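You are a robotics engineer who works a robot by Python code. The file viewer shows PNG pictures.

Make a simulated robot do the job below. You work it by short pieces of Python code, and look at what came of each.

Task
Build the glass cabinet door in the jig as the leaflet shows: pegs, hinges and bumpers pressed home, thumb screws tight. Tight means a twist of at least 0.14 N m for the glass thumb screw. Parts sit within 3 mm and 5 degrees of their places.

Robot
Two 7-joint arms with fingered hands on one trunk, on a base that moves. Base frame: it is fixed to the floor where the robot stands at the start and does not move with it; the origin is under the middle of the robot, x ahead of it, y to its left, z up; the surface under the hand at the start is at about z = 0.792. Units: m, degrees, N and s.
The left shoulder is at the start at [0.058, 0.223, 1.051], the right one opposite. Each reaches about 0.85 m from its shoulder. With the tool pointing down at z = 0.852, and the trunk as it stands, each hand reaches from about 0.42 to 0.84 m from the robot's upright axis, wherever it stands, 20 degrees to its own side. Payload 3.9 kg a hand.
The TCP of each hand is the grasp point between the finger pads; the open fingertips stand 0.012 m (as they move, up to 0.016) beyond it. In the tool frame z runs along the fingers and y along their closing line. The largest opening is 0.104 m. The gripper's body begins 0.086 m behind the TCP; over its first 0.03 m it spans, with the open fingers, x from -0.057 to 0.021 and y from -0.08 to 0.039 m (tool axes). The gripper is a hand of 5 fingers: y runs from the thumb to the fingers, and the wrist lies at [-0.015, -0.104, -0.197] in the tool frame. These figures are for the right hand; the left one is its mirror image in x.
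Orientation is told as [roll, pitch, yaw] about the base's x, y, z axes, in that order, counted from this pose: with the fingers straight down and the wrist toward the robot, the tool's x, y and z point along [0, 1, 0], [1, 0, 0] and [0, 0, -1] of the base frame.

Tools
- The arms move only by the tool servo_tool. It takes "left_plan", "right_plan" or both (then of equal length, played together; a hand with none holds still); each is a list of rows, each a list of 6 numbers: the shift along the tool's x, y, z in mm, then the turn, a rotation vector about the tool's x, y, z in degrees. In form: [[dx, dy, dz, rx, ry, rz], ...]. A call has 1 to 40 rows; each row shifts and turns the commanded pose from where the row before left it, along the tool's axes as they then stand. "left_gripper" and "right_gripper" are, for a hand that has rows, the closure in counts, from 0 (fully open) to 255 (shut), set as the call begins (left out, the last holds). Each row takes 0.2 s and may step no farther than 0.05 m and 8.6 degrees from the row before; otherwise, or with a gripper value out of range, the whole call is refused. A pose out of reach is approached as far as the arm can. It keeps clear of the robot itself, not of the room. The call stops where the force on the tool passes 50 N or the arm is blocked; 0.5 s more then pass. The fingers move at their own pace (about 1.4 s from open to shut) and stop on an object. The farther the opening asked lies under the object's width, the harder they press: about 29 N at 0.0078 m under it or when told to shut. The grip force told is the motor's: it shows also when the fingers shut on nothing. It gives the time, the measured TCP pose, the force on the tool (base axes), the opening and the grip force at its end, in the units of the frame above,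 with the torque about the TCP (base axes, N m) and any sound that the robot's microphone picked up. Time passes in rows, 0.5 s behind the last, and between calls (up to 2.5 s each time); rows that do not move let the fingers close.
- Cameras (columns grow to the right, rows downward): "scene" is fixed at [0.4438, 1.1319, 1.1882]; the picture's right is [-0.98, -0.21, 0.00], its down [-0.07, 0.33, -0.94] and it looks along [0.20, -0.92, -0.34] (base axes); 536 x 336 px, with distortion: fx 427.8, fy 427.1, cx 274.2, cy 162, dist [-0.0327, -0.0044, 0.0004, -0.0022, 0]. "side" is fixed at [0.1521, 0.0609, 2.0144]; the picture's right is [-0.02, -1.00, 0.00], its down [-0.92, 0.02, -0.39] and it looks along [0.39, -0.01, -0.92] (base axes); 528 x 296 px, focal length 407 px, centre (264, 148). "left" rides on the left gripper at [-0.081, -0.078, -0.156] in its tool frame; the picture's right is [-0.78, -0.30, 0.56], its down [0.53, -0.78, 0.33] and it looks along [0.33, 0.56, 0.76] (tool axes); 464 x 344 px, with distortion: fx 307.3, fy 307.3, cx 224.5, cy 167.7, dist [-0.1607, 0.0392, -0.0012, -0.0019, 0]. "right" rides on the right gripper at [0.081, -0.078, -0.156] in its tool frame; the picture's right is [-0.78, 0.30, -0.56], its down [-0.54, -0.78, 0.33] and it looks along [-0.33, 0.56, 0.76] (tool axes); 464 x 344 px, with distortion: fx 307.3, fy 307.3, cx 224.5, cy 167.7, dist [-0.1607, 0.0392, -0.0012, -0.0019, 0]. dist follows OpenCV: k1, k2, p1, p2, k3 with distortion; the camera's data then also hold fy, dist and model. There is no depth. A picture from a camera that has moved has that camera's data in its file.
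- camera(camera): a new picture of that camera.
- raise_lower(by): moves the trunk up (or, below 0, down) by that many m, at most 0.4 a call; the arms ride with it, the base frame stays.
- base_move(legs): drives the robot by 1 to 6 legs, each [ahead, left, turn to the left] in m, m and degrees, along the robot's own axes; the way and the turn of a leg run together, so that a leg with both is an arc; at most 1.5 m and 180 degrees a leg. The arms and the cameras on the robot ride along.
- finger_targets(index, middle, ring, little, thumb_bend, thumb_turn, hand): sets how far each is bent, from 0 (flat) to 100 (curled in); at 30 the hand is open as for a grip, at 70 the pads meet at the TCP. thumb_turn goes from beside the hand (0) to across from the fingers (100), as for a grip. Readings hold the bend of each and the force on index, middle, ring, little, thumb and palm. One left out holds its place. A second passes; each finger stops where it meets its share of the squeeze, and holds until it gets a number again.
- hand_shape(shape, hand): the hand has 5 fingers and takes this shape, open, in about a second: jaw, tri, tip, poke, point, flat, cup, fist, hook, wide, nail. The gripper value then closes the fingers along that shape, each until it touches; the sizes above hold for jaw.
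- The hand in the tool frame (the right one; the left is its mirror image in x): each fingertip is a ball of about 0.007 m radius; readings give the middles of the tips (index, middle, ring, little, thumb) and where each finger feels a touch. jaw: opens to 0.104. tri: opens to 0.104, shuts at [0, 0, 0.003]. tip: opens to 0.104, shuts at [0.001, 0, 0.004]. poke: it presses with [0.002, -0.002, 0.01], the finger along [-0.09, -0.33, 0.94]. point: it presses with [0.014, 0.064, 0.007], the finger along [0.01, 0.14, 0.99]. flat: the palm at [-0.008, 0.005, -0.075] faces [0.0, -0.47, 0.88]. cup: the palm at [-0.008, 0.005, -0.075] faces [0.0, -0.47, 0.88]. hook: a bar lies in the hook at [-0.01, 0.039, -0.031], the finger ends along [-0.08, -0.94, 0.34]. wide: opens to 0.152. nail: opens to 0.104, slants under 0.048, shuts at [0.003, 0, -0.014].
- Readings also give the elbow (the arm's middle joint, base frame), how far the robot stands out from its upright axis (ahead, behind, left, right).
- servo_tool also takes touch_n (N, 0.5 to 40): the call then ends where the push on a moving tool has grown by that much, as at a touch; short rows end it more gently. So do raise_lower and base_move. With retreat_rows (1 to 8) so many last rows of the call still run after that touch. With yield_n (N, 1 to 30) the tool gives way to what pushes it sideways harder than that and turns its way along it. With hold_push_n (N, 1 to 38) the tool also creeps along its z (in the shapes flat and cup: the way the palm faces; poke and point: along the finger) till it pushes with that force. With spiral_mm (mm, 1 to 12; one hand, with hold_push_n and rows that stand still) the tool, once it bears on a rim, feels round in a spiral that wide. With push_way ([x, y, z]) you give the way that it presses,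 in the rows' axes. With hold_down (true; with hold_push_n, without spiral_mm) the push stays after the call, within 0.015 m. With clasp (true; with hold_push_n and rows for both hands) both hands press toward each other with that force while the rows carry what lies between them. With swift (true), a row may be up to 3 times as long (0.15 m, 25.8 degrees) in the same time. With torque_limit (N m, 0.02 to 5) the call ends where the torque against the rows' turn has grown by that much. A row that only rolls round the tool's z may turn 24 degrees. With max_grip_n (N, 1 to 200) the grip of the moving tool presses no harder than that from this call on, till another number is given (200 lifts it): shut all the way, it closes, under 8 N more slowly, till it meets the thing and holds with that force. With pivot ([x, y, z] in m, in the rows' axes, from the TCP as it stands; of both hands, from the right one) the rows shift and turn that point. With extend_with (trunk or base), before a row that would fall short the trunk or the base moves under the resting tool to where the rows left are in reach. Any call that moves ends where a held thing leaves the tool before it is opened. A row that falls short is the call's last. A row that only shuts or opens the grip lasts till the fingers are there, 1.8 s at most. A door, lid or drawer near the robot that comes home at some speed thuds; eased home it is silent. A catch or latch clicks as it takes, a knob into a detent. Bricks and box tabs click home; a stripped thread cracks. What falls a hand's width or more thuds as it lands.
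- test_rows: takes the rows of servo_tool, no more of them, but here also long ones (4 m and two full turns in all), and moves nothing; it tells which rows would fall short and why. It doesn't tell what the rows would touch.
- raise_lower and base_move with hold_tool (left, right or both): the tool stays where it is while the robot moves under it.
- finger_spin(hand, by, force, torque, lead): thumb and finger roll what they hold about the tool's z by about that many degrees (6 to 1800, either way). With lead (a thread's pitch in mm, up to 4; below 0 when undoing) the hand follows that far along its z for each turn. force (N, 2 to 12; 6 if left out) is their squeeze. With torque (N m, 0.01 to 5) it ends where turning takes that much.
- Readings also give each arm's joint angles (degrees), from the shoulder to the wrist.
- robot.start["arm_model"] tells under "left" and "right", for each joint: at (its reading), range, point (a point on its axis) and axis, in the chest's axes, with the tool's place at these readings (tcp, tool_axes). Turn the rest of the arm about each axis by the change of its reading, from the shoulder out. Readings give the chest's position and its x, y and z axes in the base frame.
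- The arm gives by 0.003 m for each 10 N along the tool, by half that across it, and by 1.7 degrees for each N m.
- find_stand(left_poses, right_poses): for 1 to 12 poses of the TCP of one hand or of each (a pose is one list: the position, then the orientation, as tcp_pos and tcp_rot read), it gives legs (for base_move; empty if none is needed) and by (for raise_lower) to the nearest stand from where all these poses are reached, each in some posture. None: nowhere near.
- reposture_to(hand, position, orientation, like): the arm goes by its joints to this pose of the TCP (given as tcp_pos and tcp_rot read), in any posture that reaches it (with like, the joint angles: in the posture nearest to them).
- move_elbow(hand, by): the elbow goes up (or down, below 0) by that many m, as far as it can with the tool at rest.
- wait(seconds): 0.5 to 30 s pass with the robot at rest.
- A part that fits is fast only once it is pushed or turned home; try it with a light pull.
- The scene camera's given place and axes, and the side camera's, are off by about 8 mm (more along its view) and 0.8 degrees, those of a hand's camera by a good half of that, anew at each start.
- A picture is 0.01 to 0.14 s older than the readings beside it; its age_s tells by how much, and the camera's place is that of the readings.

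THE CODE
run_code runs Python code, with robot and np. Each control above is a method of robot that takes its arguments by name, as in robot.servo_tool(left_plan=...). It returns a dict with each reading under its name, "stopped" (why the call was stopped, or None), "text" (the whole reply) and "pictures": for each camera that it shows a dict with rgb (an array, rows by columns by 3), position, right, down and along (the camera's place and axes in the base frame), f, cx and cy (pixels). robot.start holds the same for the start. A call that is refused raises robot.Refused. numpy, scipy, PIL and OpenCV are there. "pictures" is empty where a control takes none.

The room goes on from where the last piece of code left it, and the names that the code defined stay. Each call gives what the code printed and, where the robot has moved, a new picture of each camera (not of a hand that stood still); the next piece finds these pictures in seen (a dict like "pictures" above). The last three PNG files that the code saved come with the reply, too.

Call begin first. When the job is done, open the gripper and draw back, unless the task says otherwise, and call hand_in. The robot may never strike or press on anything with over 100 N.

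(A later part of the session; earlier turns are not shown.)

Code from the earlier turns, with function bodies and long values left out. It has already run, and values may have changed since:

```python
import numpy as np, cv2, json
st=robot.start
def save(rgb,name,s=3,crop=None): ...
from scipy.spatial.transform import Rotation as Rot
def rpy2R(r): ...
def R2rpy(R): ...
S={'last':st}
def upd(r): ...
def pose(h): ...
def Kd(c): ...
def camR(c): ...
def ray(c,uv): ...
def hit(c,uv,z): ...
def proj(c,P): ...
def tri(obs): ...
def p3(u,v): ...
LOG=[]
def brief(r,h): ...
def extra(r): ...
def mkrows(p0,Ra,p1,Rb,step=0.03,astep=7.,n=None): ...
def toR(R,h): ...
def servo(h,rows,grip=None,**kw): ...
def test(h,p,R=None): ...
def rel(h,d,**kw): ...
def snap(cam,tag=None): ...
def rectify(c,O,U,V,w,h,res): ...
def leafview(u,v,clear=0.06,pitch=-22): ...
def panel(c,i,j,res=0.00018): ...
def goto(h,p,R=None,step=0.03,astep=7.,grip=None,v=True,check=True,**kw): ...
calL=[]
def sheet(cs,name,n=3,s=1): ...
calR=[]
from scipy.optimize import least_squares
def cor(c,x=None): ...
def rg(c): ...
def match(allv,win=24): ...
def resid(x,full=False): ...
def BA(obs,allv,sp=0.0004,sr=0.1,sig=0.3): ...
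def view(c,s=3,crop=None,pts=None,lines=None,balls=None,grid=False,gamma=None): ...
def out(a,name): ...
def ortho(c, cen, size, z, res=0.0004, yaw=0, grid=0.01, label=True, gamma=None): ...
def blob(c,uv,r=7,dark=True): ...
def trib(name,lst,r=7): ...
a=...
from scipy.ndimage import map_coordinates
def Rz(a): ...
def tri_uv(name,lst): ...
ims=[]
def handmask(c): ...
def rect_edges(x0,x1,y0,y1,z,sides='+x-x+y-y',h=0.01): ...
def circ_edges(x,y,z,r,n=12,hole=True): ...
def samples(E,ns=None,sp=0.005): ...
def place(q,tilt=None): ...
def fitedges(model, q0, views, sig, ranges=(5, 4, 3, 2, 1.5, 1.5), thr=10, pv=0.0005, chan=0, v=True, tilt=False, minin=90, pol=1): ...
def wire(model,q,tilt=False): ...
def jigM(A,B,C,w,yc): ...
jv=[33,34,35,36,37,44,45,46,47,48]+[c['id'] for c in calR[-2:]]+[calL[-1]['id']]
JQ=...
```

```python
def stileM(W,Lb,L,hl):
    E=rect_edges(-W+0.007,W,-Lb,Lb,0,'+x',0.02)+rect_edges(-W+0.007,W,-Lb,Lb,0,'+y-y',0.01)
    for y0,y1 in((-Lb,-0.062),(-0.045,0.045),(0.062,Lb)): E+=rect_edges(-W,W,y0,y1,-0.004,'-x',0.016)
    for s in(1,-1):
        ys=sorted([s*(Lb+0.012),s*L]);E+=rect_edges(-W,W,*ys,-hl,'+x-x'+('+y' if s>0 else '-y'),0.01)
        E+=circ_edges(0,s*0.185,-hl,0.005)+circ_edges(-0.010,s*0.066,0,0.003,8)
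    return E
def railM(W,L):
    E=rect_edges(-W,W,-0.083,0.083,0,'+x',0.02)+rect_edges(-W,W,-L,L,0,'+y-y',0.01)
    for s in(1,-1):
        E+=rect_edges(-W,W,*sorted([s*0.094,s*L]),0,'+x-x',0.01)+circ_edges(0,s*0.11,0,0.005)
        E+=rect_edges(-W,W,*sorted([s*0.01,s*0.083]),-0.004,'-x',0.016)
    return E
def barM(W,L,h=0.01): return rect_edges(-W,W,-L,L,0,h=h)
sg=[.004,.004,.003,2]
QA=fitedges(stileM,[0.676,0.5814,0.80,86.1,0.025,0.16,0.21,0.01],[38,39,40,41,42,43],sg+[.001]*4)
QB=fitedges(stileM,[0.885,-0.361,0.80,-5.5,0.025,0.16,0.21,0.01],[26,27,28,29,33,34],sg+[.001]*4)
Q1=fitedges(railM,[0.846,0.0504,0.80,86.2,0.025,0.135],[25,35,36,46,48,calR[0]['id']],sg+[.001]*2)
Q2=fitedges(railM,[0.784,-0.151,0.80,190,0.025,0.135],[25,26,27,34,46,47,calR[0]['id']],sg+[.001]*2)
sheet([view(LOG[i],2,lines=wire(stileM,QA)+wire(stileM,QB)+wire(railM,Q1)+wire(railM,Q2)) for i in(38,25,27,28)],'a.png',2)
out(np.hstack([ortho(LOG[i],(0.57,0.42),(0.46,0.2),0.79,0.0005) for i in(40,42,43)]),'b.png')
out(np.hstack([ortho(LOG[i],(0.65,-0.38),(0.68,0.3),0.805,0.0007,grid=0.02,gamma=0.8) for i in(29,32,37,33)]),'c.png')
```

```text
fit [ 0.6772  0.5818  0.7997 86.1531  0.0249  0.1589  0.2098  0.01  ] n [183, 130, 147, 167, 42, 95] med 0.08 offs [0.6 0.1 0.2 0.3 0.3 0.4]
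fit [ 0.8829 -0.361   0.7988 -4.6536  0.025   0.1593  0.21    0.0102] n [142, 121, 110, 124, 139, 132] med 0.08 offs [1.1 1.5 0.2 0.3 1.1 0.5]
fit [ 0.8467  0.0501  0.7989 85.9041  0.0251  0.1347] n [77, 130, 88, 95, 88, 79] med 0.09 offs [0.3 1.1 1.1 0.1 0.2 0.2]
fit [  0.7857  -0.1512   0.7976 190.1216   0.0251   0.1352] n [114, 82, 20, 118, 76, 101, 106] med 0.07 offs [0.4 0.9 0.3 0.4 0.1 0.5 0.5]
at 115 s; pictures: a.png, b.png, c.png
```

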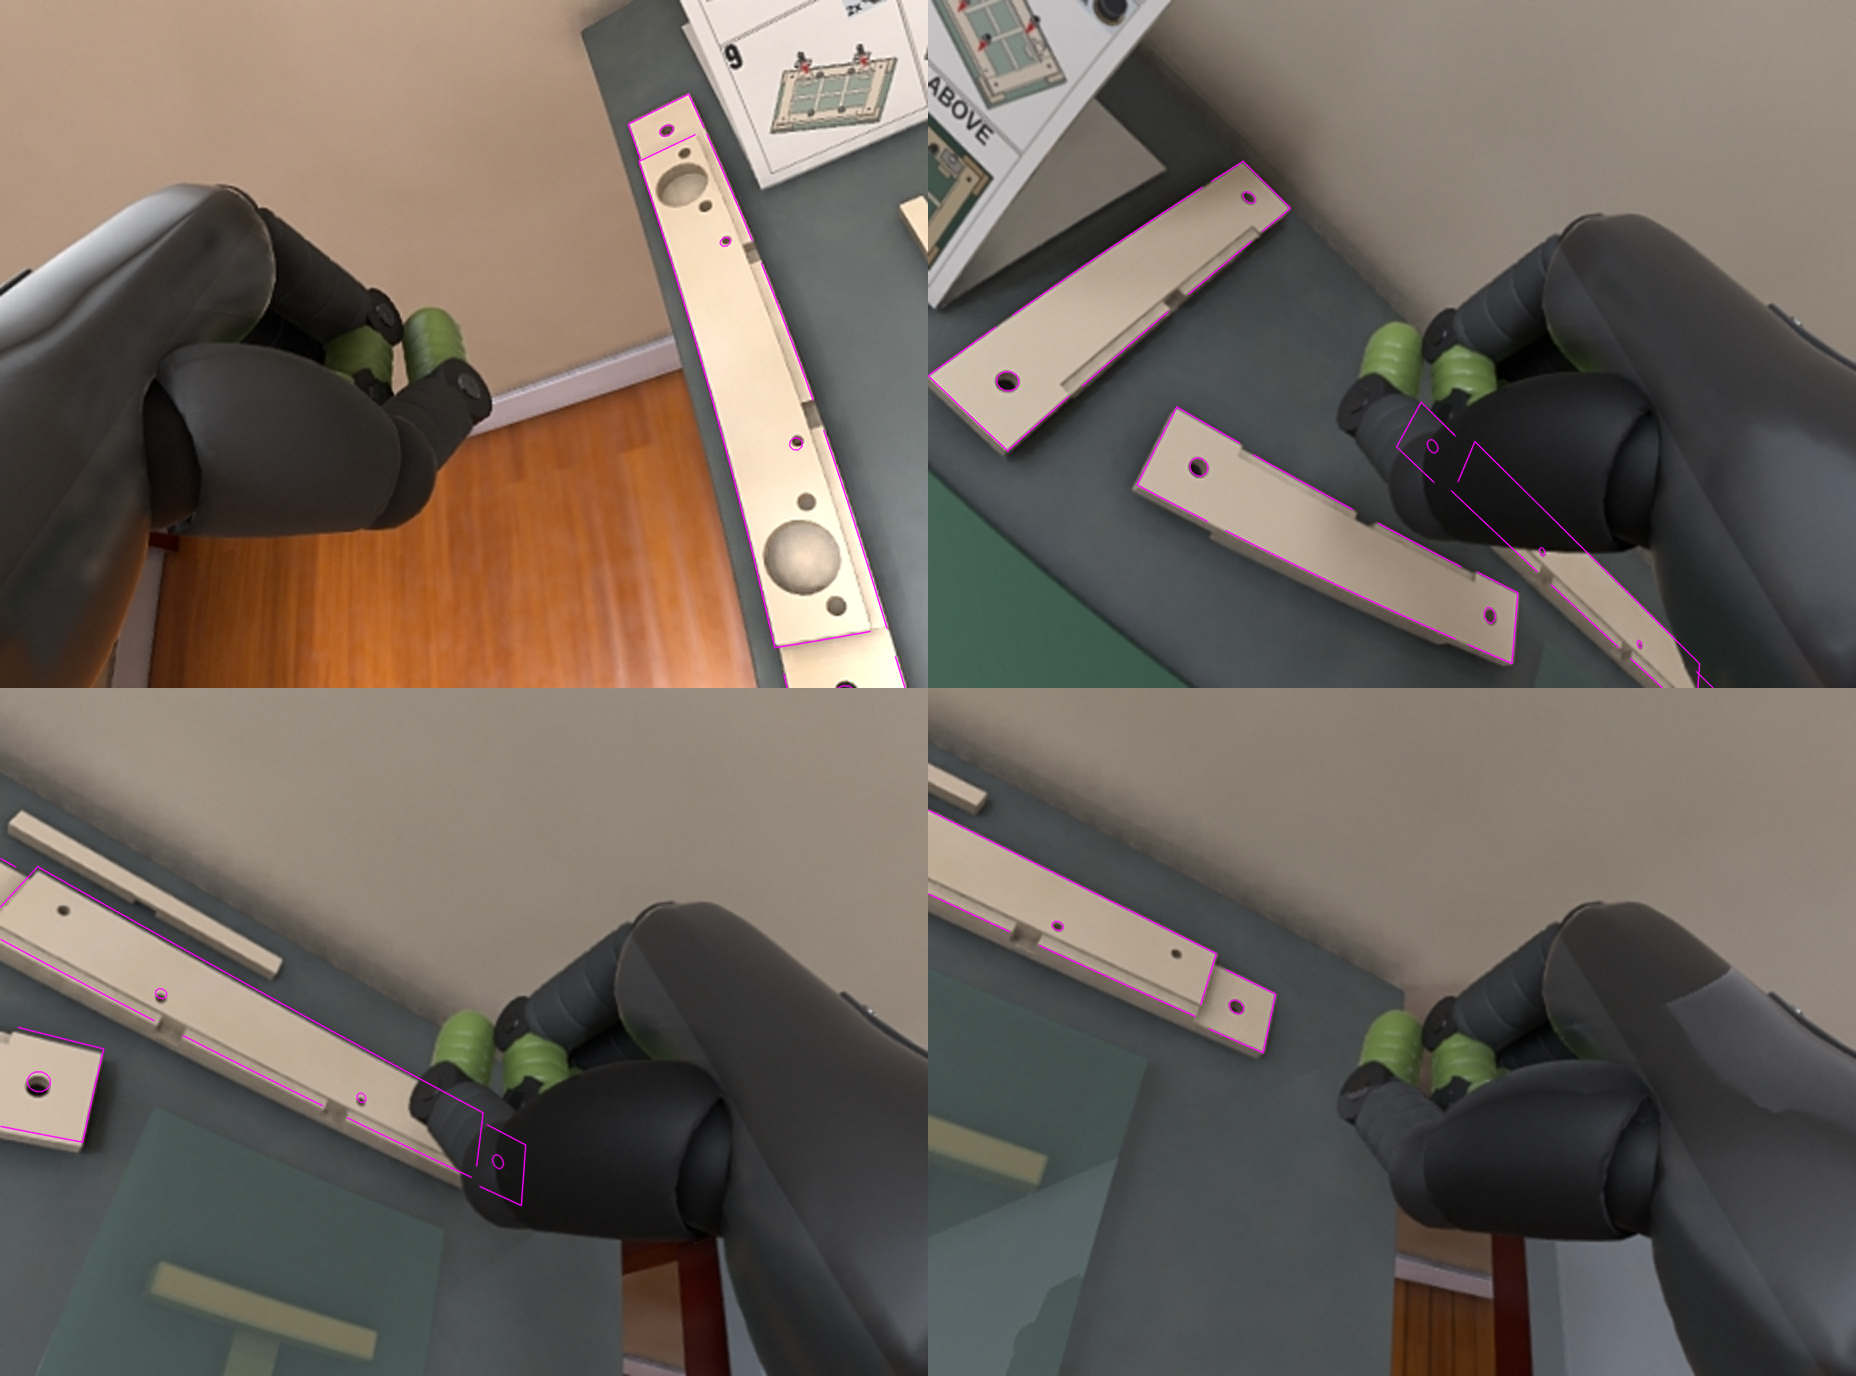

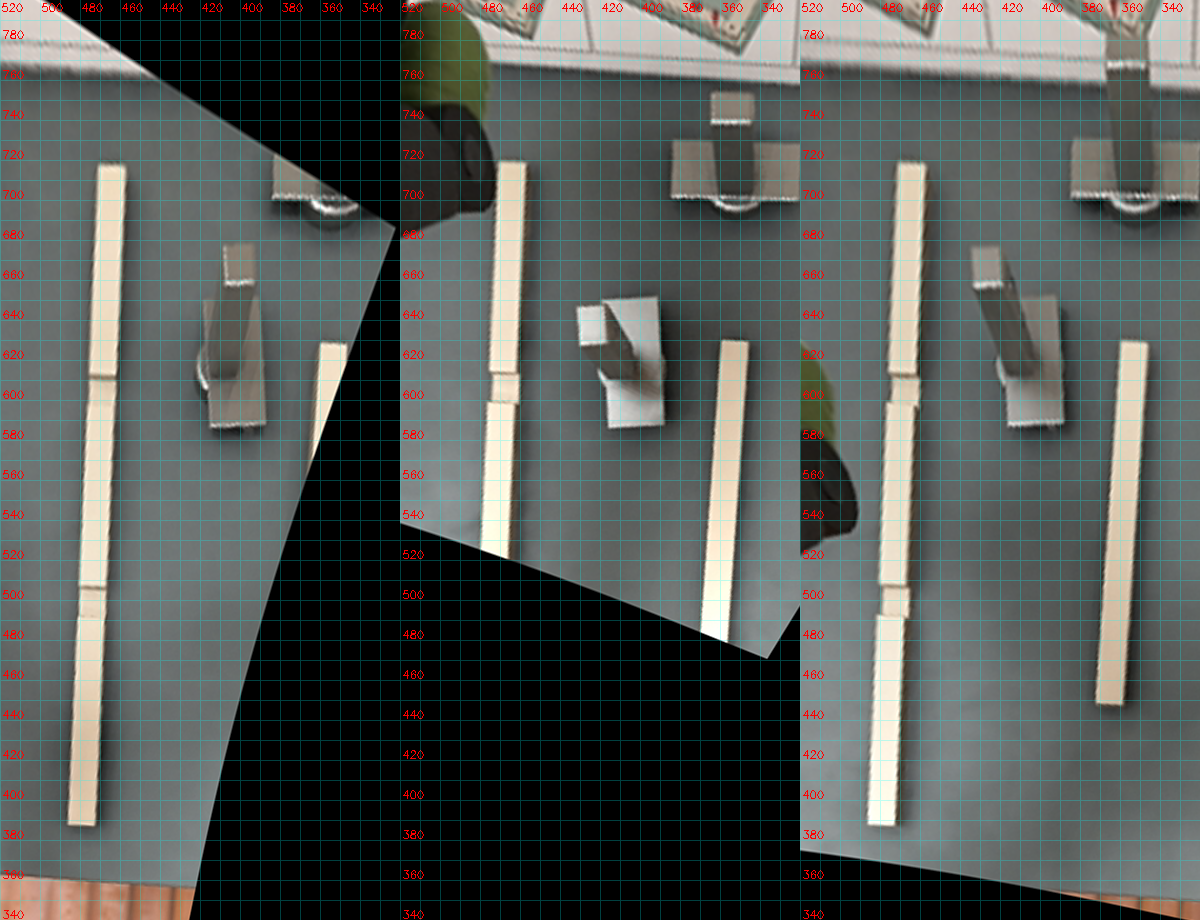

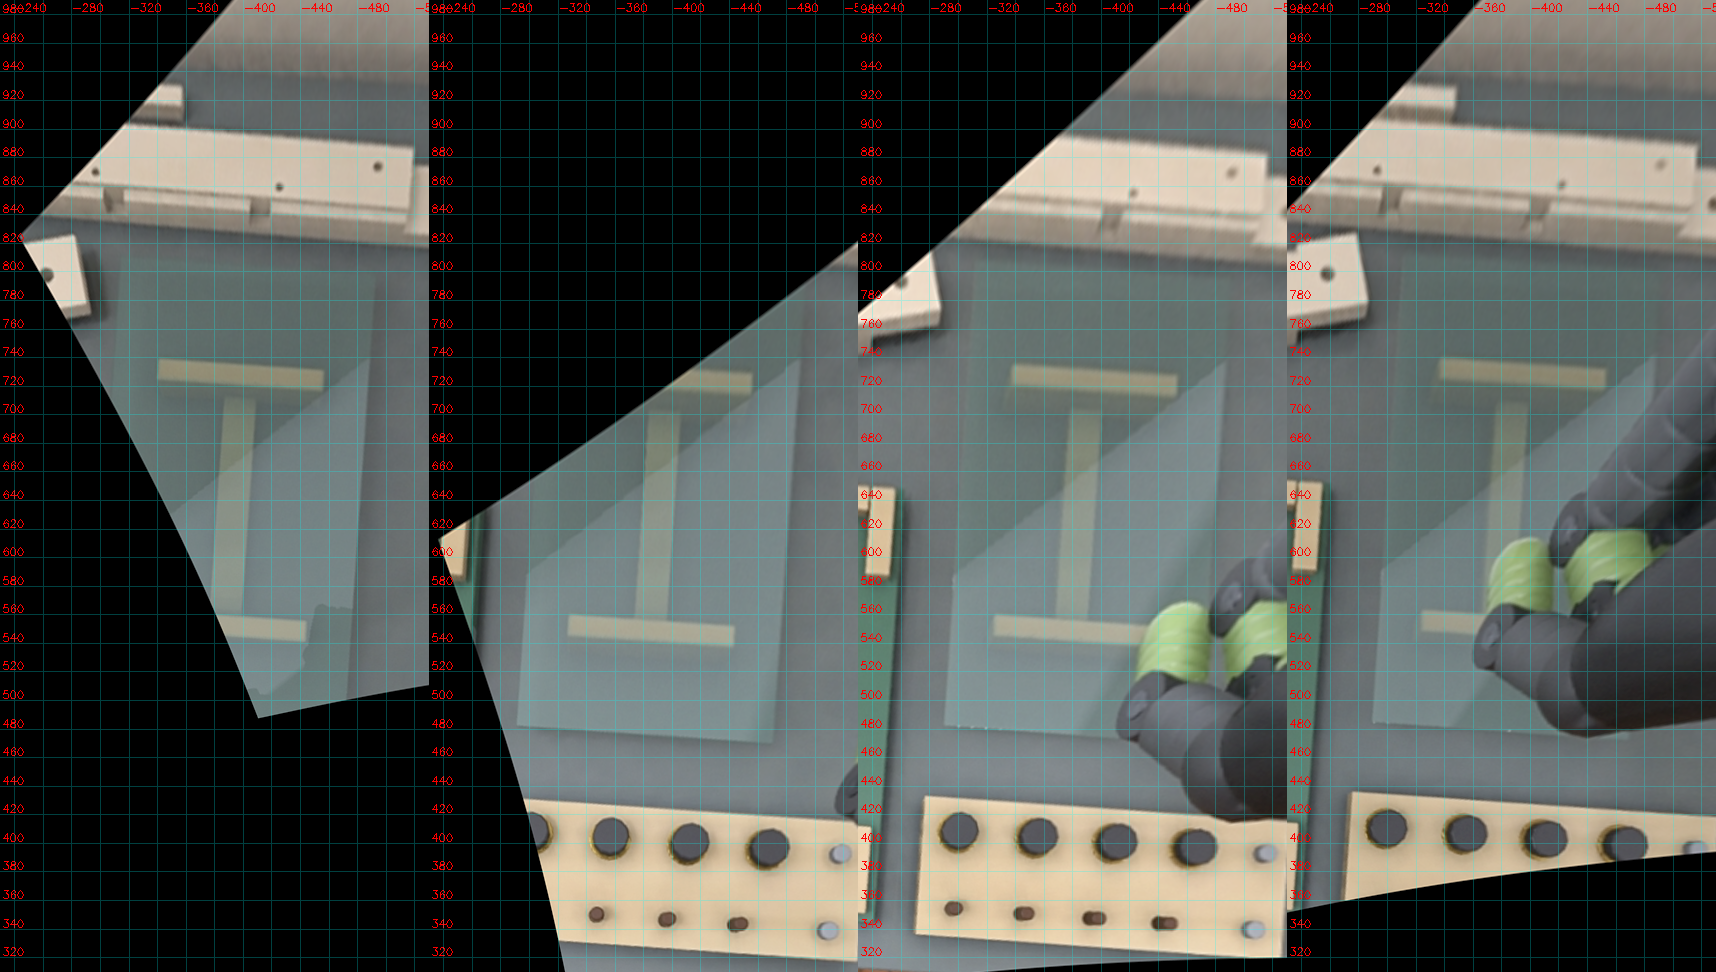

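```python
AM=st['arm_model']
def fk(h,q,links=False):
    m=AM[h];R=np.eye(3);t=np.zeros(3);ax=[];pt=[]
    for i in range(7):
        a=np.array(m['axis'][i]);a=a/np.linalg.norm(a);p=np.array(m['point'][i])
        ax.append(R@a);pt.append(R@p+t)
        Q=Rot.from_rotvec(a*np.radians(q[i]-m['at'][i])).as_matrix()
        t=R@(p-Q@p)+t;R=R@Q
    return R@np.array(m['tcp'])+t,R@np.array(m['tool_axes']).T,np.array(ax),np.array(pt)
def chest():
    r=S['last'];return np.array(r['chest position']),np.array(r['chest axes']).T
for h in('left','right'):
    p,R,ax,pt=fk(h,S['last'][h+'_joint angles']);cp,cR=chest();print(cp+cR@p,R2rpy(cR@R),pose(h)[0],S['last'][h+'_tcp_rot'])
def fs(**k):
    r=robot.find_stand(**k);print(k,'->',r['text'])
fs(left_poses=[[0.677,0.582,0.80,0,0,86]])
fs(left_poses=[[0.677,0.582,0.80,0,0,86],[0.629,-0.025,0.81,0,0,-4]])
fs(right_poses=[[0.883,-0.361,0.80,0,0,-4.6]])
fs(right_poses=[[0.52,-0.02,0.81,0,0,85]])
fs(left_poses=[[0.52,-0.02,0.81,0,0,-95],[0.409,-0.01,0.81,0,0,-4]])
fs(right_poses=[[0.847,0.05,0.80,0,0,86]])
fs(right_poses=[[0.786,-0.151,0.80,0,0,10],[0.506,-0.2,0.81,0,0,86]])
fs(right_poses=[[0.35,-0.3,0.81,0,0,0],[0.33,-0.5,0.81,0,0,0]])
fs(right_poses=[[0.95,-0.27,0.79,0,0,-4]])
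print(S['last']['text'])
```

```text
[0.4362 0.0486 0.9683] [  0.0885  -0.3547 -14.8861] [0.4395 0.0473 0.9659] [-0.1, -0.3, -14.7]
[ 0.3961 -0.3265  1.0007] [ -0.0926  -0.401  -15.1071] [ 0.3986 -0.3279  0.9995] [-0.2, -0.3, -15.1]
{'left_poses': [[0.677, 0.582, 0.8, 0, 0, 86]]} -> legs: [[0.15, 0.075, 0.0]]
by: 0.0
{'left_poses': [[0.677, 0.582, 0.8, 0, 0, 86], [0.629, -0.025, 0.81, 0, 0, -4]]} -> legs: [[0.15, 0.075, 0.0]]
by: 0.0
{'right_poses': [[0.883, -0.361, 0.8, 0, 0, -4.6]]} -> legs: [[0.225, -0.075, 0.0]]
by: 0.0
{'right_poses': [[0.52, -0.02, 0.81, 0, 0, 85]]} -> legs: []
by: 0.0
{'left_poses': [[0.52, -0.02, 0.81, 0, 0, -95], [0.409, -0.01, 0.81, 0, 0, -4]]} -> legs: []
by: 0.0
{'right_poses': [[0.847, 0.05, 0.8, 0, 0, 86]]} -> legs: [[0.3, 0.075, 0.0], [0.0, 0.0, 15.0]]
by: 0.1
{'right_poses': [[0.786, -0.151, 0.8, 0, 0, 10], [0.506, -0.2, 0.81, 0, 0, 86]]} -> legs: [[0.15, 0.0, 0.0]]
by: 0.0
{'right_poses': [[0.35, -0.3, 0.81, 0, 0, 0], [0.33, -0.5, 0.81, 0, 0, 0]]} -> legs: []
by: 0.1
{'right_poses': [[0.95, -0.27, 0.79, 0, 0, -4]]} -> legs: [[0.225, -0.075, 0.0], [0.0, 0.0, 15.0]]
by: 0.0
time: 114.5
left_tcp_pos: [0.4395, 0.0473, 0.9659]
left_tcp_rot: [-0.1, -0.3, -14.7]
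left_force: [0.5, -0.2, 1.4]
left_mean force: [0.24, -0.17, -0.21]
left_torque: [0.02, -0.03, -0.05]
left_width: 0.0001
left_grip_force: 0.1
left_shape: fist
left_bend: [100.0, 100.0, 100.0, 100.0, 86.0, 84.0]
left_finger forces: [0.0, 0.0, 0.0, 0.1, 0.0, 0.0]
left_fingertips: [[-0.0057, -0.0048, -0.0583], [0.0098, -0.0071, -0.0572], [0.0249, -0.01, -0.0627], [0.0378, -0.0097, -0.0673], [-0.0198, 0.0178, -0.0186]]
left_joint angles: [106.5, 32.7, -73.4, 124.1, 69.8, -94.2, 73.5]
left_elbow: [0.3388, 0.3872, 1.0897]
right_tcp_pos: [0.3986, -0.3279, 0.9995]
right_tcp_rot: [-0.2, -0.3, -15.1]
right_force: [0.2, -0.2, -0.6]
right_mean force: [-0.22, 0.28, 0.08]
right_torque: [-0.01, 0.0, 0.01]
right_width: 0.0
right_grip_force: 0.1
right_shape: fist
right_bend: [100.0, 100.0, 100.0, 100.0, 86.0, 84.0]
right_finger forces: [0.1, 0.0, 0.0, 0.0, 0.0, 0.0]
right_fingertips: [[0.0044, -0.0057, -0.0571], [-0.0099, -0.0081, -0.057], [-0.024, -0.0099, -0.0621], [-0.0371, -0.0107, -0.0673], [0.0191, 0.0181, -0.0199]]
right_joint angles: [112.0, 79.1, -68.4, 132.7, 79.7, -98.8, 64.2]
right_elbow: [0.1359, -0.5421, 1.0709]
trunk travel left (down, up): [-0.175, 0.216]
robot x, y, heading: [-0.002, -0.0006, -0.0]
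stands out: [0.485, 0.424, 0.452, 0.612]
chest position: [0.0197, -0.0002, 1.056]
chest axes: [[0.9855, 0.0002, -0.1694], [0.0, 1.0, 0.0011], [0.1694, -0.0011, 0.9855]]
at 115 s; pictures: scene, side
```

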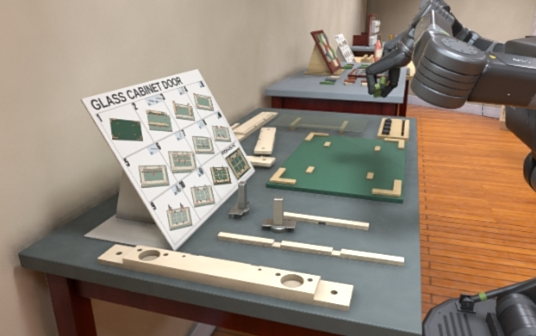

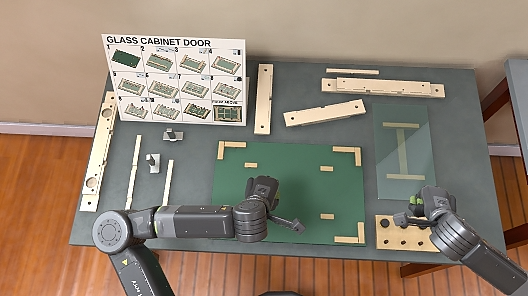

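```python
goto('left',[0.50,0.25,0.98],[0,0,0],v=False)
r=upd(robot.raise_lower(by=0.1));print(r['text'])
c=snap('scene');out(view(c,4,(380,0,536,336),gamma=0.6,grid=20),'a.png')
```

```text
!! off by 5.4 mm 0.4 deg {"left joints allow a turn about the tool's z of": [190.0, -140.0]}
time: 119.1
left_tcp_pos: [0.503, 0.2531, 1.0839]
left_tcp_rot: [0.1, 0.1, -0.3]
left_force: [0.4, -0.1, 0.4]
left_torque: [-0.01, 0.03, -0.02]
left_width: 0.0001
left_grip_force: 0.0
left_shape: fist
left_bend: [100.0, 100.0, 100.0, 100.0, 86.0, 84.0]
left_finger forces: [0.0, 0.0, 0.1, 0.0, 0.0, 0.1]
left_fingertips: [[-0.0057, -0.0048, -0.0583], [0.0098, -0.0071, -0.0572], [0.0249, -0.01, -0.0627], [0.0378, -0.0097, -0.0673], [-0.0198, 0.0178, -0.0186]]
left_joint angles: [77.7, 50.5, -46.1, 109.9, 61.2, -99.0, 44.4]
left_elbow: [0.2415, 0.4691, 1.1158]
right_tcp_pos: [0.3991, -0.3287, 1.0999]
right_tcp_rot: [-0.1, -0.2, -15.2]
right_force: [-0.4, -0.1, 1.6]
right_torque: [0.02, -0.01, 0.0]
right_width: 0.0
right_grip_force: 0.0
right_shape: fist
right_bend: [100.0, 100.0, 100.0, 100.0, 86.0, 84.0]
right_finger forces: [0.0, 0.0, 0.0, 0.0, 0.0, 0.1]
right_fingertips: [[0.0044, -0.0057, -0.0571], [-0.0099, -0.0081, -0.057], [-0.024, -0.0099, -0.0621], [-0.0371, -0.0107, -0.0673], [0.0191, 0.0181, -0.0199]]
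right_joint angles: [77.4, 70.6, -41.0, 127.4, 71.0, -105.1, 59.7]
right_elbow: [0.1443, -0.5267, 1.1383]
trunk travel left (down, up): [-0.275, 0.116]
robot x, y, heading: [-0.002, -0.0006, -0.0]
stands out: [0.546, 0.381, 0.546, 0.604]
chest position: [-0.015, -0.0007, 1.1609]
chest axes: [[0.9987, 0.0, -0.0509], [0.0, 1.0, 0.0003], [0.0509, -0.0003, 0.9987]]
at 119 s; pictures: scene, right, left, side, a.png
```

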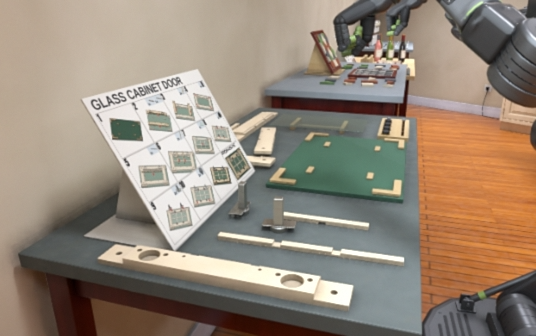

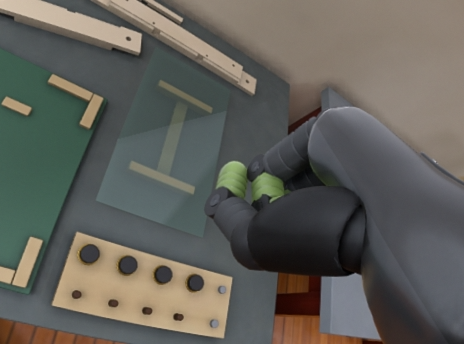

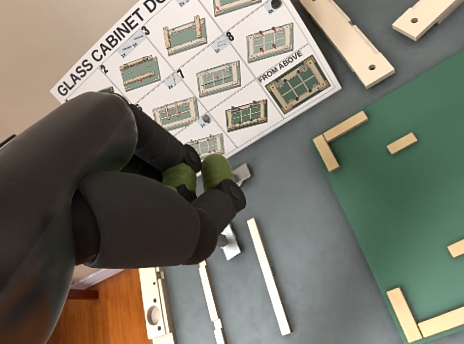

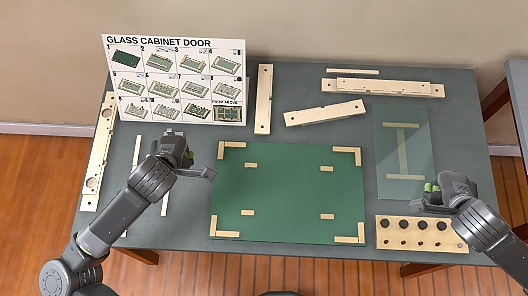

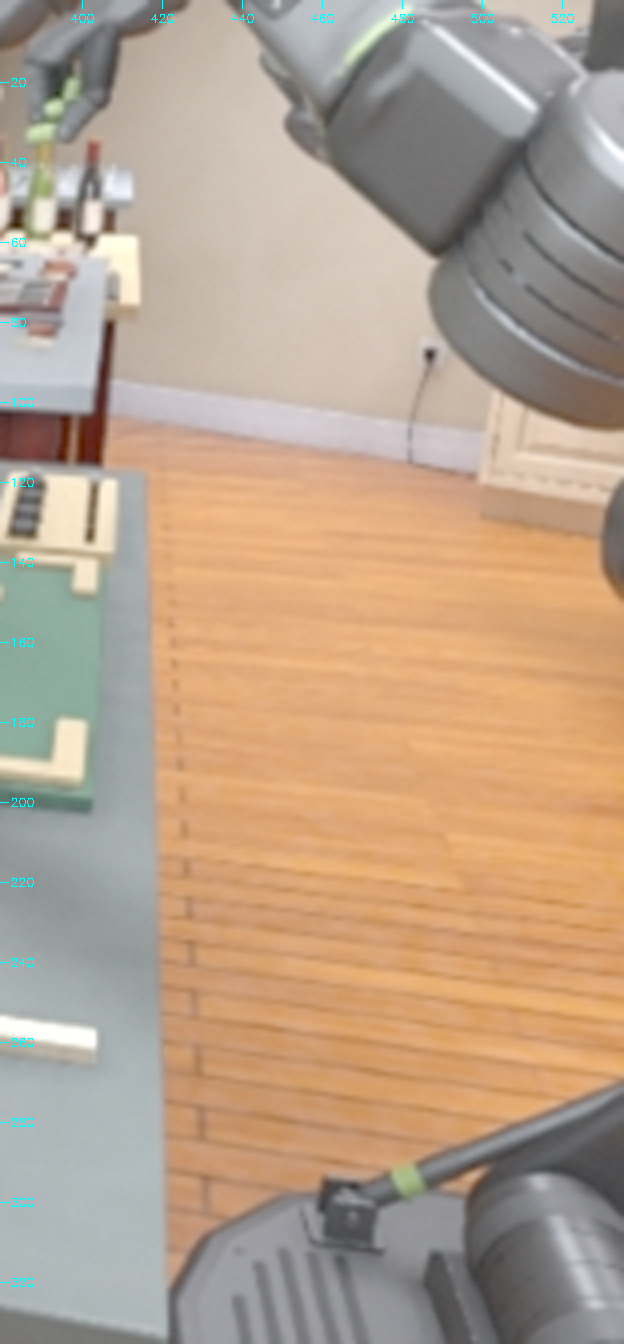

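```python
_AX={h:np.array(AM[h]['axis'])/np.linalg.norm(AM[h]['axis'],axis=1,keepdims=True) for h in AM}
_PT={h:np.array(AM[h]['point']) for h in AM};_AT={h:np.array(AM[h]['at']) for h in AM};_RG={h:np.array(AM[h]['range']) for h in AM}
def _K(a): return np.array([[0,-a[2],a[1]],[a[2],0,-a[0]],[-a[1],a[0],0]])
_KK={h:[(_K(a),_K(a)@_K(a)) for a in _AX[h]] for h in AM};I3=np.eye(3)
_TA={}
for h in AM:
    u,_,vt=np.linalg.svd(np.array(AM[h]['tool_axes']).T);_TA[h]=u@vt
def fk(h,q):
    R=I3;t=np.zeros(3);ax=np.zeros((7,3));pt=np.zeros((7,3));d=np.radians(np.array(q)-_AT[h])
    for i in range(7):
        p=_PT[h][i];ax[i]=R@_AX[h][i];pt[i]=R@p+t
        Q=I3+np.sin(d[i])*_KK[h][i][0]+(1-np.cos(d[i]))*_KK[h][i][1];t=R@(p-Q@p)+t;R=R@Q
    return R@np.array(AM[h]['tcp'])+t,R@_TA[h],ax,pt
def chestat(b,tr=0.1):
    x=np.interp(tr,[0,0.1,0.2],[0.022,-0.013,-0.03]);z=1.057+tr*1.04;pi=np.interp(tr,[0,0.1,0.2],[9.7,2.9,0])
    return np.array([b[0],b[1],0])+Rz(b[2])@np.array([x,0,z]),Rz(b[2])@Rot.from_euler('y',pi,degrees=True).as_matrix()
def ik(h,p,R,q,ch,it=60):
    cp,cR=ch;pl=cR.T@(np.array(p)-cp);Rl=cR.T@R;q=np.array(q,float);lo,hi=_RG[h].T
    for k in range(it):
        P_,Rc,ax,pt=fk(h,q);e=np.r_[pl-P_,0.25*cv2.Rodrigues(Rl@Rc.T)[0].ravel()]
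        J=np.vstack([np.cross(ax,P_-pt).T,0.25*ax.T])
        g=np.clip(40-(q-lo),0,None)**2-np.clip(40-(hi-q),0,None)**2;g[3]=0
        Ji=J.T@np.linalg.inv(J@J.T+1e-4*np.eye(6));dq=np.degrees(Ji@e)
        if k<it-8: dq+=(np.eye(7)-Ji@J)@np.clip(g*0.008,-4,4)
        dq*=min(1,20/(np.abs(dq).max()+1e-9));q=np.clip(q+dq,lo,hi)
    P_,Rc,ax,pt=fk(h,q);err=np.linalg.norm(pl-P_)+0.25*np.linalg.norm(cv2.Rodrigues(Rl@Rc.T)[0])
    return q,err,min((q-lo).min(),(hi-q).min()),cp+cR@pt[3]
SEED=[[77,50,-46,110,61,-99,44],[70,40,-70,70,60,-60,90],[70,30,-40,60,20,-70,-20],[60,60,-60,70,100,-70,120],[80,30,-20,60,-20,-80,-70]]
def reach(h,ps,b,tr=0.1,v=True):
    o=[]
    for P_ in ps:
        best=None
        for s in SEED:
            q,err,m,el=ik(h,P_[:3],rpy2R(P_[3:]),s,chestat(b,tr),40)
            sc=m if err<0.001 else -err*1000
            if el[2]<0.93: sc=min(sc,-0.1)
            if best is None or sc>best[0]: best=(sc,q,el)
        o.append(best[0])
        if v: print(h,P_,'margin %.0f'%best[0],best[1].round(0),best[2].round(2))
    return np.round(o)
for b in([0.15,0.1,0],[0.2,0.15,0],[0.2,0.25,0],[0.2,0.2,10]):
    print(b);reach('left',[[0.677,0.582,0.80,0,0,86],[0.677,0.582,0.88,0,0,86],[0.629,-0.025,0.81,0,0,-4]],b)
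for b in([0.2,-0.1,0],[0.15,-0.1,0]):
    print(b);reach('right',[[0.883,-0.361,0.80,0,0,-4.6],[0.55,-0.02,0.81,0,0,85],[0.55,-0.1,0.81,0,0,-95]],b)
for b in([0.0,0,0],[0.1,0,0],[0.2,0,0]):
    print(b);reach('left',[[0.52,-0.02,0.81,0,0,-95],[0.409,-0.01,0.81,0,0,-4]],b)
```

```text
[0.15, 0.1, 0]
left [0.677, 0.582, 0.8, 0, 0, 86] margin 29 [ 75.  52. -92.  73.  49. -86. 115.] [0.38 0.57 1.09]
left [0.677, 0.582, 0.88, 0, 0, 86] margin 23 [ 89.  55. -99.  79.  56. -92. 114.] [0.38 0.58 1.14]
left [0.629, -0.025, 0.81, 0, 0, -4] margin 22 [ 73.  -1. -94.  82.  33. -80.  86.] [0.48 0.29 1.05]
[0.2, 0.15, 0]
left [0.677, 0.582, 0.8, 0, 0, 86] margin 24 [  79.   56. -100.   91.   51.  -91.  129.] [0.42 0.63 1.11]
left [0.677, 0.582, 0.88, 0, 0, 86] margin 18 [  93.   59. -105.   96.   58.  -97.  126.] [0.41 0.64 1.16]
left [0.629, -0.025, 0.81, 0, 0, -4] margin 14 [ 66.  -9. -90.  81.  27. -88.  87.] [0.51 0.3  1.02]
[0.2, 0.25, 0]
left [0.677, 0.582, 0.8, 0, 0, 86] margin 20 [  86.   43. -111.   94.   60.  -95.  143.] [0.47 0.68 1.13]
left [0.677, 0.582, 0.88, 0, 0, 86] margin 15 [  97.   46. -111.  100.   67. -100.  141.] [0.47 0.7  1.17]
left [0.629, -0.025, 0.81, 0, 0, -4] margin -99 [ 65. -23. -89.  54.  26. -81.  83.] [0.49 0.33 1.02]
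[0.2, 0.2, 10]
left [0.677, 0.582, 0.8, 0, 0, 86] margin 25 [  86.   35. -109.   83.   57.  -90.  132.] [0.43 0.64 1.12]
left [0.677, 0.582, 0.88, 0, 0, 86] margin 21 [  98.   36. -113.   89.   66.  -94.  131.] [0.42 0.65 1.18]
left [0.629, -0.025, 0.81, 0, 0, -4] margin -94 [ 63. -23. -90.  61.  24. -81.  79.] [0.46 0.32 1.01]
[0.2, -0.1, 0]
right [0.883, -0.361, 0.8, 0, 0, -4.6] margin 53 [ 73.  30. -82.  55.  54. -47.  40.] [ 0.5  -0.47  1.06]
right [0.55, -0.02, 0.81, 0, 0, 85] margin 39 [ 54.  20. -74. 105.  60. -63.  -8.] [ 0.47 -0.41  0.97]
right [0.55, -0.1, 0.81, 0, 0, -95] margin -91 [  75.   -2.  -99.   88.   77. -115.  172.] [ 0.54 -0.29  1.06]
[0.15, -0.1, 0]
right [0.883, -0.361, 0.8, 0, 0, -4.6] margin 20 [ 75.  14. -77.  22.  65. -42.  18.] [ 0.48 -0.39  1.07]
right [0.55, -0.02, 0.81, 0, 0, 85] margin 42 [ 74.  19. -94.  95.  78. -45. -10.] [ 0.47 -0.41  1.06]
right [0.55, -0.1, 0.81, 0, 0, -95] margin -30 [  78.   -3. -100.   77.   76. -115.  172.] [ 0.49 -0.29  1.07]
[0.0, 0, 0]
left [0.52, -0.02, 0.81, 0, 0, -95] margin 38 [ 70.  15. -78.  63.  99. -62. -57.] [0.32 0.29 1.04]
left [0.409, -0.01, 0.81, 0, 0, -4] margin 29 [  74.   19. -100.  113.   30.  -86.   97.] [0.32 0.31 1.05]
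[0.1, 0, 0]
left [0.52, -0.02, 0.81, 0, 0, -95] margin 49 [ 70.  26. -86.  92.  91. -53. -37.] [0.4  0.35 1.04]
left [0.409, -0.01, 0.81, 0, 0, -4] margin 17 [  77.   13. -111.  127.   29.  -97.  116.] [0.43 0.28 1.07]
[0.2, 0, 0]
left [0.52, -0.02, 0.81, 0, 0, -95] margin 31 [ 51.  29. -70. 113.  69. -65. -22.] [0.45 0.37 0.97]
left [0.409, -0.01, 0.81, 0, 0, -4] margin -0 [  -4.    5.  -66.  136.  -37. -105.   44.] [0.2  0.23 0.83]
at 119 s; pictures: none, as the robot has not moved
```

```python
Z=[[0,0,0,0,0,0]]
SH={}
for shp in('jaw','tri','tip','nail'):
    upd(robot.hand_shape(shape=shp,hand='left'));SH[shp]=[]
    for g in(0,60,100,130,160,190,220,255):
        r=servo('left',Z,g);T_=np.array(r['left_fingertips'])*1000;SH[shp].append((g,r['left_width'],T_))
        print(shp,g,r['left_width'],T_.round(0).astype(int).tolist())
upd(robot.hand_shape(shape='jaw',hand='left'));r=servo('left',Z,0)
```

```text
jaw 0 0.0975 [[-7, 59, 3], [11, 59, 4], [28, 59, 1], [43, 57, -19], [0, -60, 2]]
jaw 60 0.0809 [[-6, 46, 4], [11, 47, 5], [27, 47, 0], [42, 48, -14], [0, -47, 3]]
jaw 100 0.0644 [[-6, 38, 5], [11, 39, 4], [26, 39, 0], [42, 41, -12], [0, -38, 3]]
jaw 130 0.052 [[-6, 33, 4], [12, 33, 4], [26, 34, 0], [42, 35, -12], [0, -34, 3]]
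jaw 160 0.0382 [[-6, 28, 4], [11, 27, 4], [27, 26, 0], [44, 30, -12], [0, -27, 2]]
jaw 190 0.026 [[-6, 20, 4], [11, 20, 3], [28, 21, 0], [43, 22, -12], [0, -20, 3]]
jaw 220 0.0147 [[-6, 14, 4], [12, 14, 4], [28, 15, 0], [43, 17, -12], [0, -14, 3]]
jaw 255 0.0005 [[-2, 7, 3], [10, 2, 3], [27, 4, 0], [42, 5, -12], [1, -1, 2]]
tri 0 0.0955 [[-8, 57, 4], [9, 59, 4], [25, -7, -55], [36, -9, -61], [1, -60, 2]]
tri 60 0.079 [[-9, 46, 4], [8, 47, 4], [25, -7, -55], [36, -8, -62], [0, -48, 3]]
tri 100 0.0617 [[-9, 39, 4], [9, 38, 5], [25, -7, -55], [36, -8, -62], [0, -39, 4]]
tri 130 0.0505 [[-9, 34, 4], [9, 32, 4], [25, -7, -55], [36, -8, -62], [0, -34, 4]]
tri 160 0.0388 [[-9, 26, 4], [9, 26, 4], [25, -7, -55], [36, -8, -62], [0, -27, 2]]
tri 190 0.0248 [[-9, 20, 4], [9, 20, 4], [25, -7, -56], [37, -8, -62], [0, -21, 3]]
tri 220 0.0129 [[-10, 14, 4], [9, 14, 4], [26, -7, -56], [37, -8, -63], [0, -16, 3]]
tri 255 0.0001 [[-8, 4, 4], [8, 4, 3], [25, -7, -55], [36, -8, -64], [0, -3, 2]]
tip 0 0.1007 [[0, 56, 3], [9, -4, -47], [24, -7, -56], [36, -8, -62], [0, -59, 2]]
tip 60 0.065 [[0, 39, 4], [9, -4, -47], [24, -7, -56], [36, -8, -62], [0, -40, 2]]
tip 100 0.0645 [[-1, 38, 3], [9, -4, -47], [24, -7, -56], [38, -8, -61], [-1, -39, 3]]
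tip 130 0.0492 [[0, 32, 4], [9, -4, -47], [24, -7, -56], [36, -8, -62], [0, -32, 3]]
tip 160 0.0351 [[0, 25, 4], [9, -4, -47], [24, -7, -56], [36, -8, -62], [1, -26, 4]]
tip 190 0.025 [[0, 17, 4], [9, -4, -47], [24, -7, -56], [36, -8, -62], [0, -20, 3]]
tip 220 0.0113 [[0, 12, 4], [9, -4, -47], [25, -7, -55], [35, -9, -62], [0, -14, 3]]
tip 255 0.0002 [[-3, 2, 3], [9, -4, -51], [25, -7, -59], [36, -8, -65], [3, -3, 2]]
nail 0 0.102 [[0, 57, 3], [9, -4, -48], [26, -6, -55], [37, -8, -62], [0, -59, 2]]
nail 60 0.0788 [[0, 46, 4], [9, -4, -48], [26, -6, -55], [36, -7, -62], [1, -46, 2]]
nail 100 0.067 [[-1, 28, -2], [10, -4, -49], [25, -7, -57], [38, -8, -63], [1, -28, -1]]
nail 130 0.0507 [[-1, 32, -12], [9, -4, -47], [25, -6, -54], [36, -9, -62], [0, -33, -12]]
nail 160 0.038 [[-2, 24, -15], [9, -5, -48], [26, -7, -57], [38, -8, -63], [-1, -26, -16]]
nail 190 0.0262 [[-2, 20, -14], [9, -3, -47], [24, -7, -55], [36, -8, -62], [-2, -21, -15]]
nail 220 0.0142 [[-4, 14, -14], [9, -3, -47], [25, -7, -56], [37, -8, -62], [-2, -15, -15]]
nail 255 0.0002 [[-4, 4, -12], [10, -4, -48], [25, -7, -56], [37, -8, -63], [-3, -7, -15]]
at 163 s; pictures: scene, left, side
```

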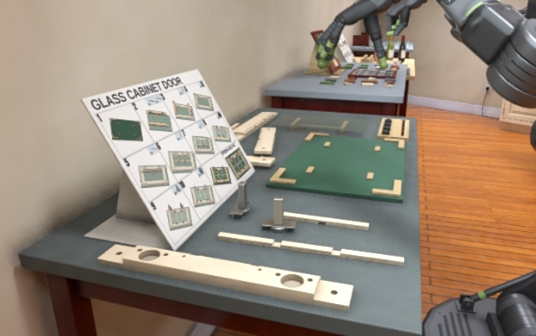

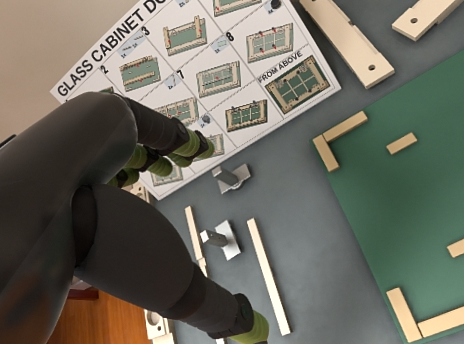

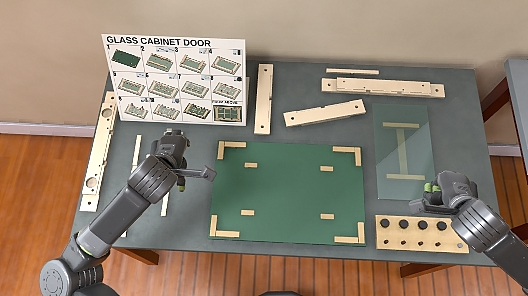

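```python
def base():
    return np.array(S['last']['robot x, y, heading'])
def drive(x,y,hd=0.,**kw):
    b=base();d=Rz(-b[2])@np.array([x-b[0],y-b[1],0]);t=hd-b[2]
    legs=[[float(d[0]),float(d[1]),0.]]+([[0.,0.,float(t)]] if abs(t)>1.5 else [])
    r=upd(robot.base_move(legs=legs,**kw));print('base',base(),r['stopped'],extra(r));return r
def fine(h,p,R=None,tol=0.0007,n=3,v=True,**kw):
    p=np.array(p,float);Rb=toR(R,h)
    r=goto(h,p,Rb,v=False,**kw)
    if r is None or r['stopped']: return r
    for i in range(n):
        p1,R1=pose(h)
        if np.linalg.norm(p1-p)<tol and np.degrees(Rot.from_matrix(R1.T@Rb).magnitude())<0.25: break
        r=servo(h,mkrows(p1,R1,p,Rb))
        if r['stopped']: break
    if v: brief(r,h)
    return r
def G(w): return int(round(255*(1-w/0.104)))
def look(h,tag=None,w=True):
    if w: upd(robot.wait(seconds=0.5))
    return snap(h,tag)
goto('left',[0.45,0.33,1.02],[0,0,30],v=False)
drive(0.15,0.08)
goto('left',[0.66,0.52,0.96],[0,0,60],v=False);c1=look('left')
fine('left',[0.677,0.582,0.90],[0,0,86.1],grip=G(0.075));c2=look('left')
print(S['last']['left_joint angles'],S['last']['left_elbow'])
q=fitedges(stileM,QA,[c1['id'],c2['id']],[.003,.003,0,1,0,0,0,0])
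sheet([view(c,2,lines=wire(stileM,QA)) for c in(c1,c2)],'a.png',2)
```

```text
base [0.1565 0.0785 0.1   ] None {}
left pos [0.6772, 0.5828, 0.9] rot [0.0, 0.2, 86.3] F [0.5, 0.0, 1.0] T [0.0, -0.03, 0.04] w 0.0774 gf 0.1 ff [0.0, 0.0, 0.0, 0.0, 0.1, 0.0] stopped None {"left joints allow a turn about the tool's z of": [160.0, -60.0]}
[61.7, 52.8, -51.0, 79.1, 32.2, -105.8, 96.3] [0.3649, 0.5544, 1.0567]
fit [ 0.6773  0.582   0.7997 86.0904  0.0249  0.1589  0.2098  0.01  ] n [160, 109] med 0.1 offs [0.5 0.3]
at 173 s; pictures: scene, right, left, side, a.png
```

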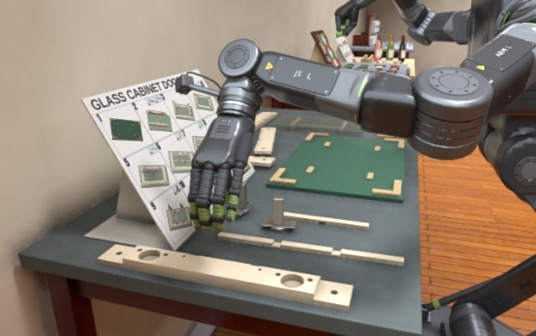

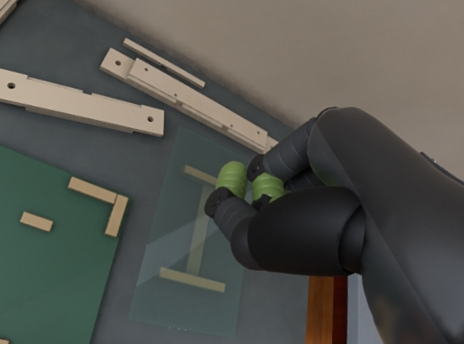

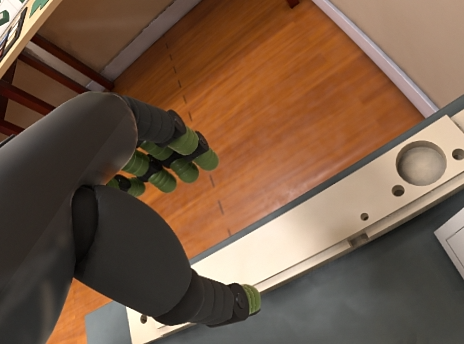

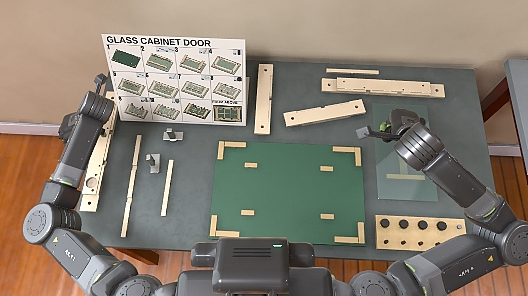

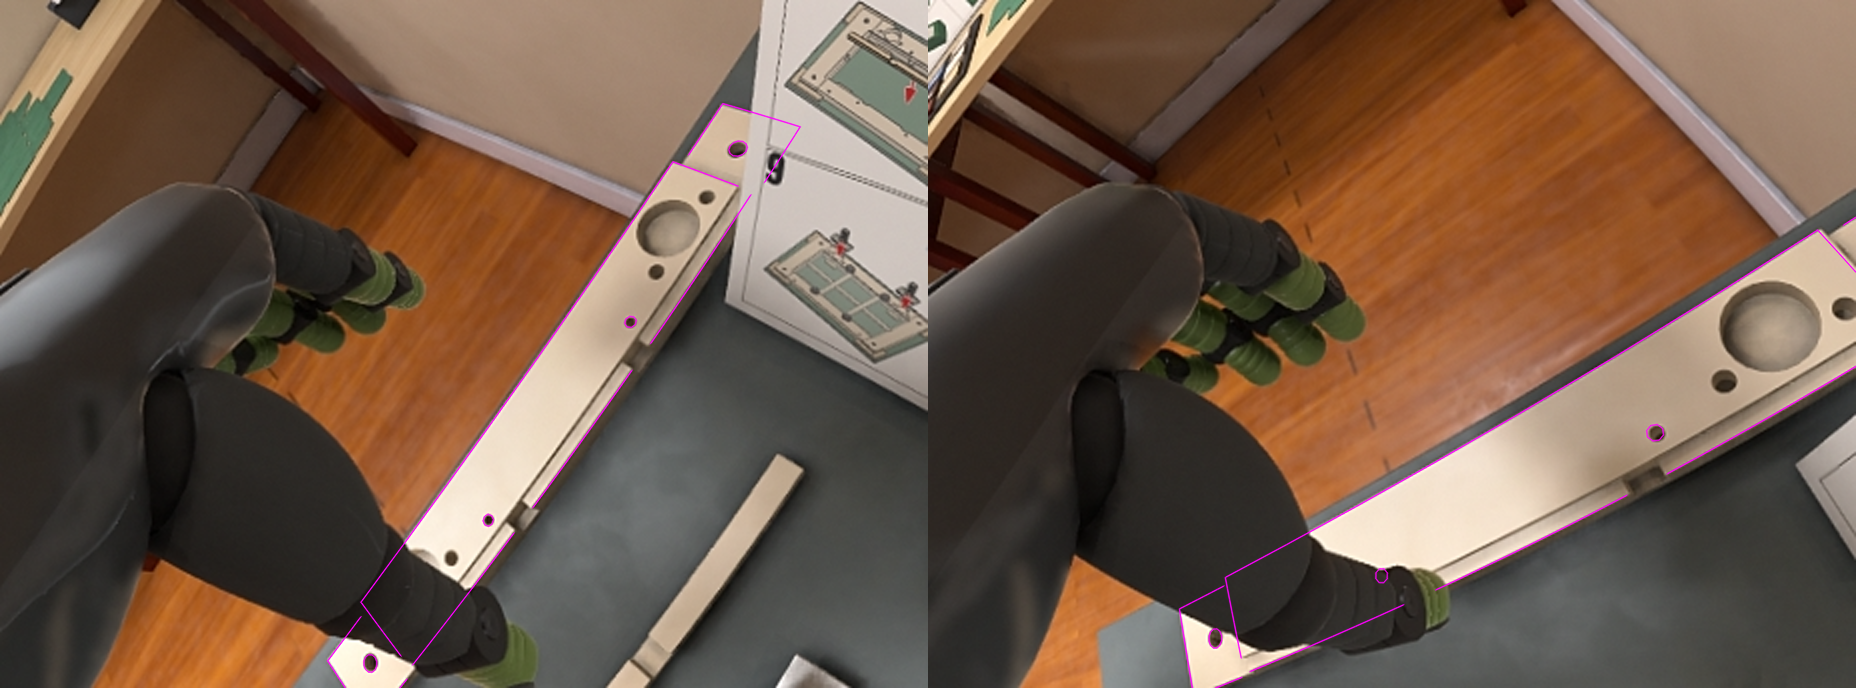

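```python
def stileAM(W,Lb,L,hl):
    E=stileM(W,Lb,L,hl)
    for s in(1,-1):
        E+=circ_edges(0.0035,s*0.1215,0,0.0178,20)+circ_edges(-0.006,s*0.1465,0,0.0045)+circ_edges(-0.006,s*0.0965,0,0.0045)
    return E
fine('left',[0.677,0.582,0.825],[0,0,86.1])
r=goto('left',[0.677,0.582,0.7935],[0,0,86.1],step=0.005,touch_n=5)
if not r['stopped']:
    r=servo('left',Z*2,255,max_grip_n=25);brief(r,'left');print(r['left_fingertips'])
c=look('left');out(view(c,3,lines=wire(stileAM,QA)),'a.png')
```

```text
left pos [0.6766, 0.581, 0.8248] rot [0.2, 0.1, 86.2] F [-0.4, -0.2, -0.6] T [0.02, -0.02, -0.03] w 0.0774 gf 0.1 ff [0.0, 0.0, 0.1, 0.0, 0.1, 0.0] stopped None {"left joints allow a turn about the tool's z of": [150.0, -60.0]}
left pos [0.6772, 0.5836, 0.7946] rot [-0.2, 0.0, 86.2] F [0.2, 0.4, -0.2] T [0.02, 0.03, 0.01] w 0.0774 gf 0.0 ff [0.1, 0.0, 0.0, 0.0, 0.0, 0.0] stopped None {"left joints allow a turn about the tool's z of": [150.0, -50.0]}
left pos [0.6763, 0.5827, 0.7937] rot [-0.2, 0.0, 86.2] F [-1.4, -1.2, -0.4] T [-0.03, -0.02, 0.0] w 0.0447 gf 8.4 ff [4.1, 1.4, 0.3, 0.1, 6.5, 0.1] stopped None {'left_mean force': [-0.16, 0.27, 0.04], 'left_touch': [[-0.0056, 0.0223, 0.004], [0.0105, 0.0225, 0.0037], [0.0271, 0.0222, 0.0], None, [0.0003, -0.0278, 0.0027]], 'right_mean force': [0.16, -0.08, 0.17], "left joints allow a turn about the tool's z of": [150.0, -50.0]}
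[[-0.0068, 0.0277, 0.004], [0.011, 0.028, 0.004], [0.0272, 0.029, 0.0006], [0.0418, 0.0237, -0.0116], [-0.0004, -0.0326, 0.0029]]
at 180 s; pictures: scene, left, side, a.png
```

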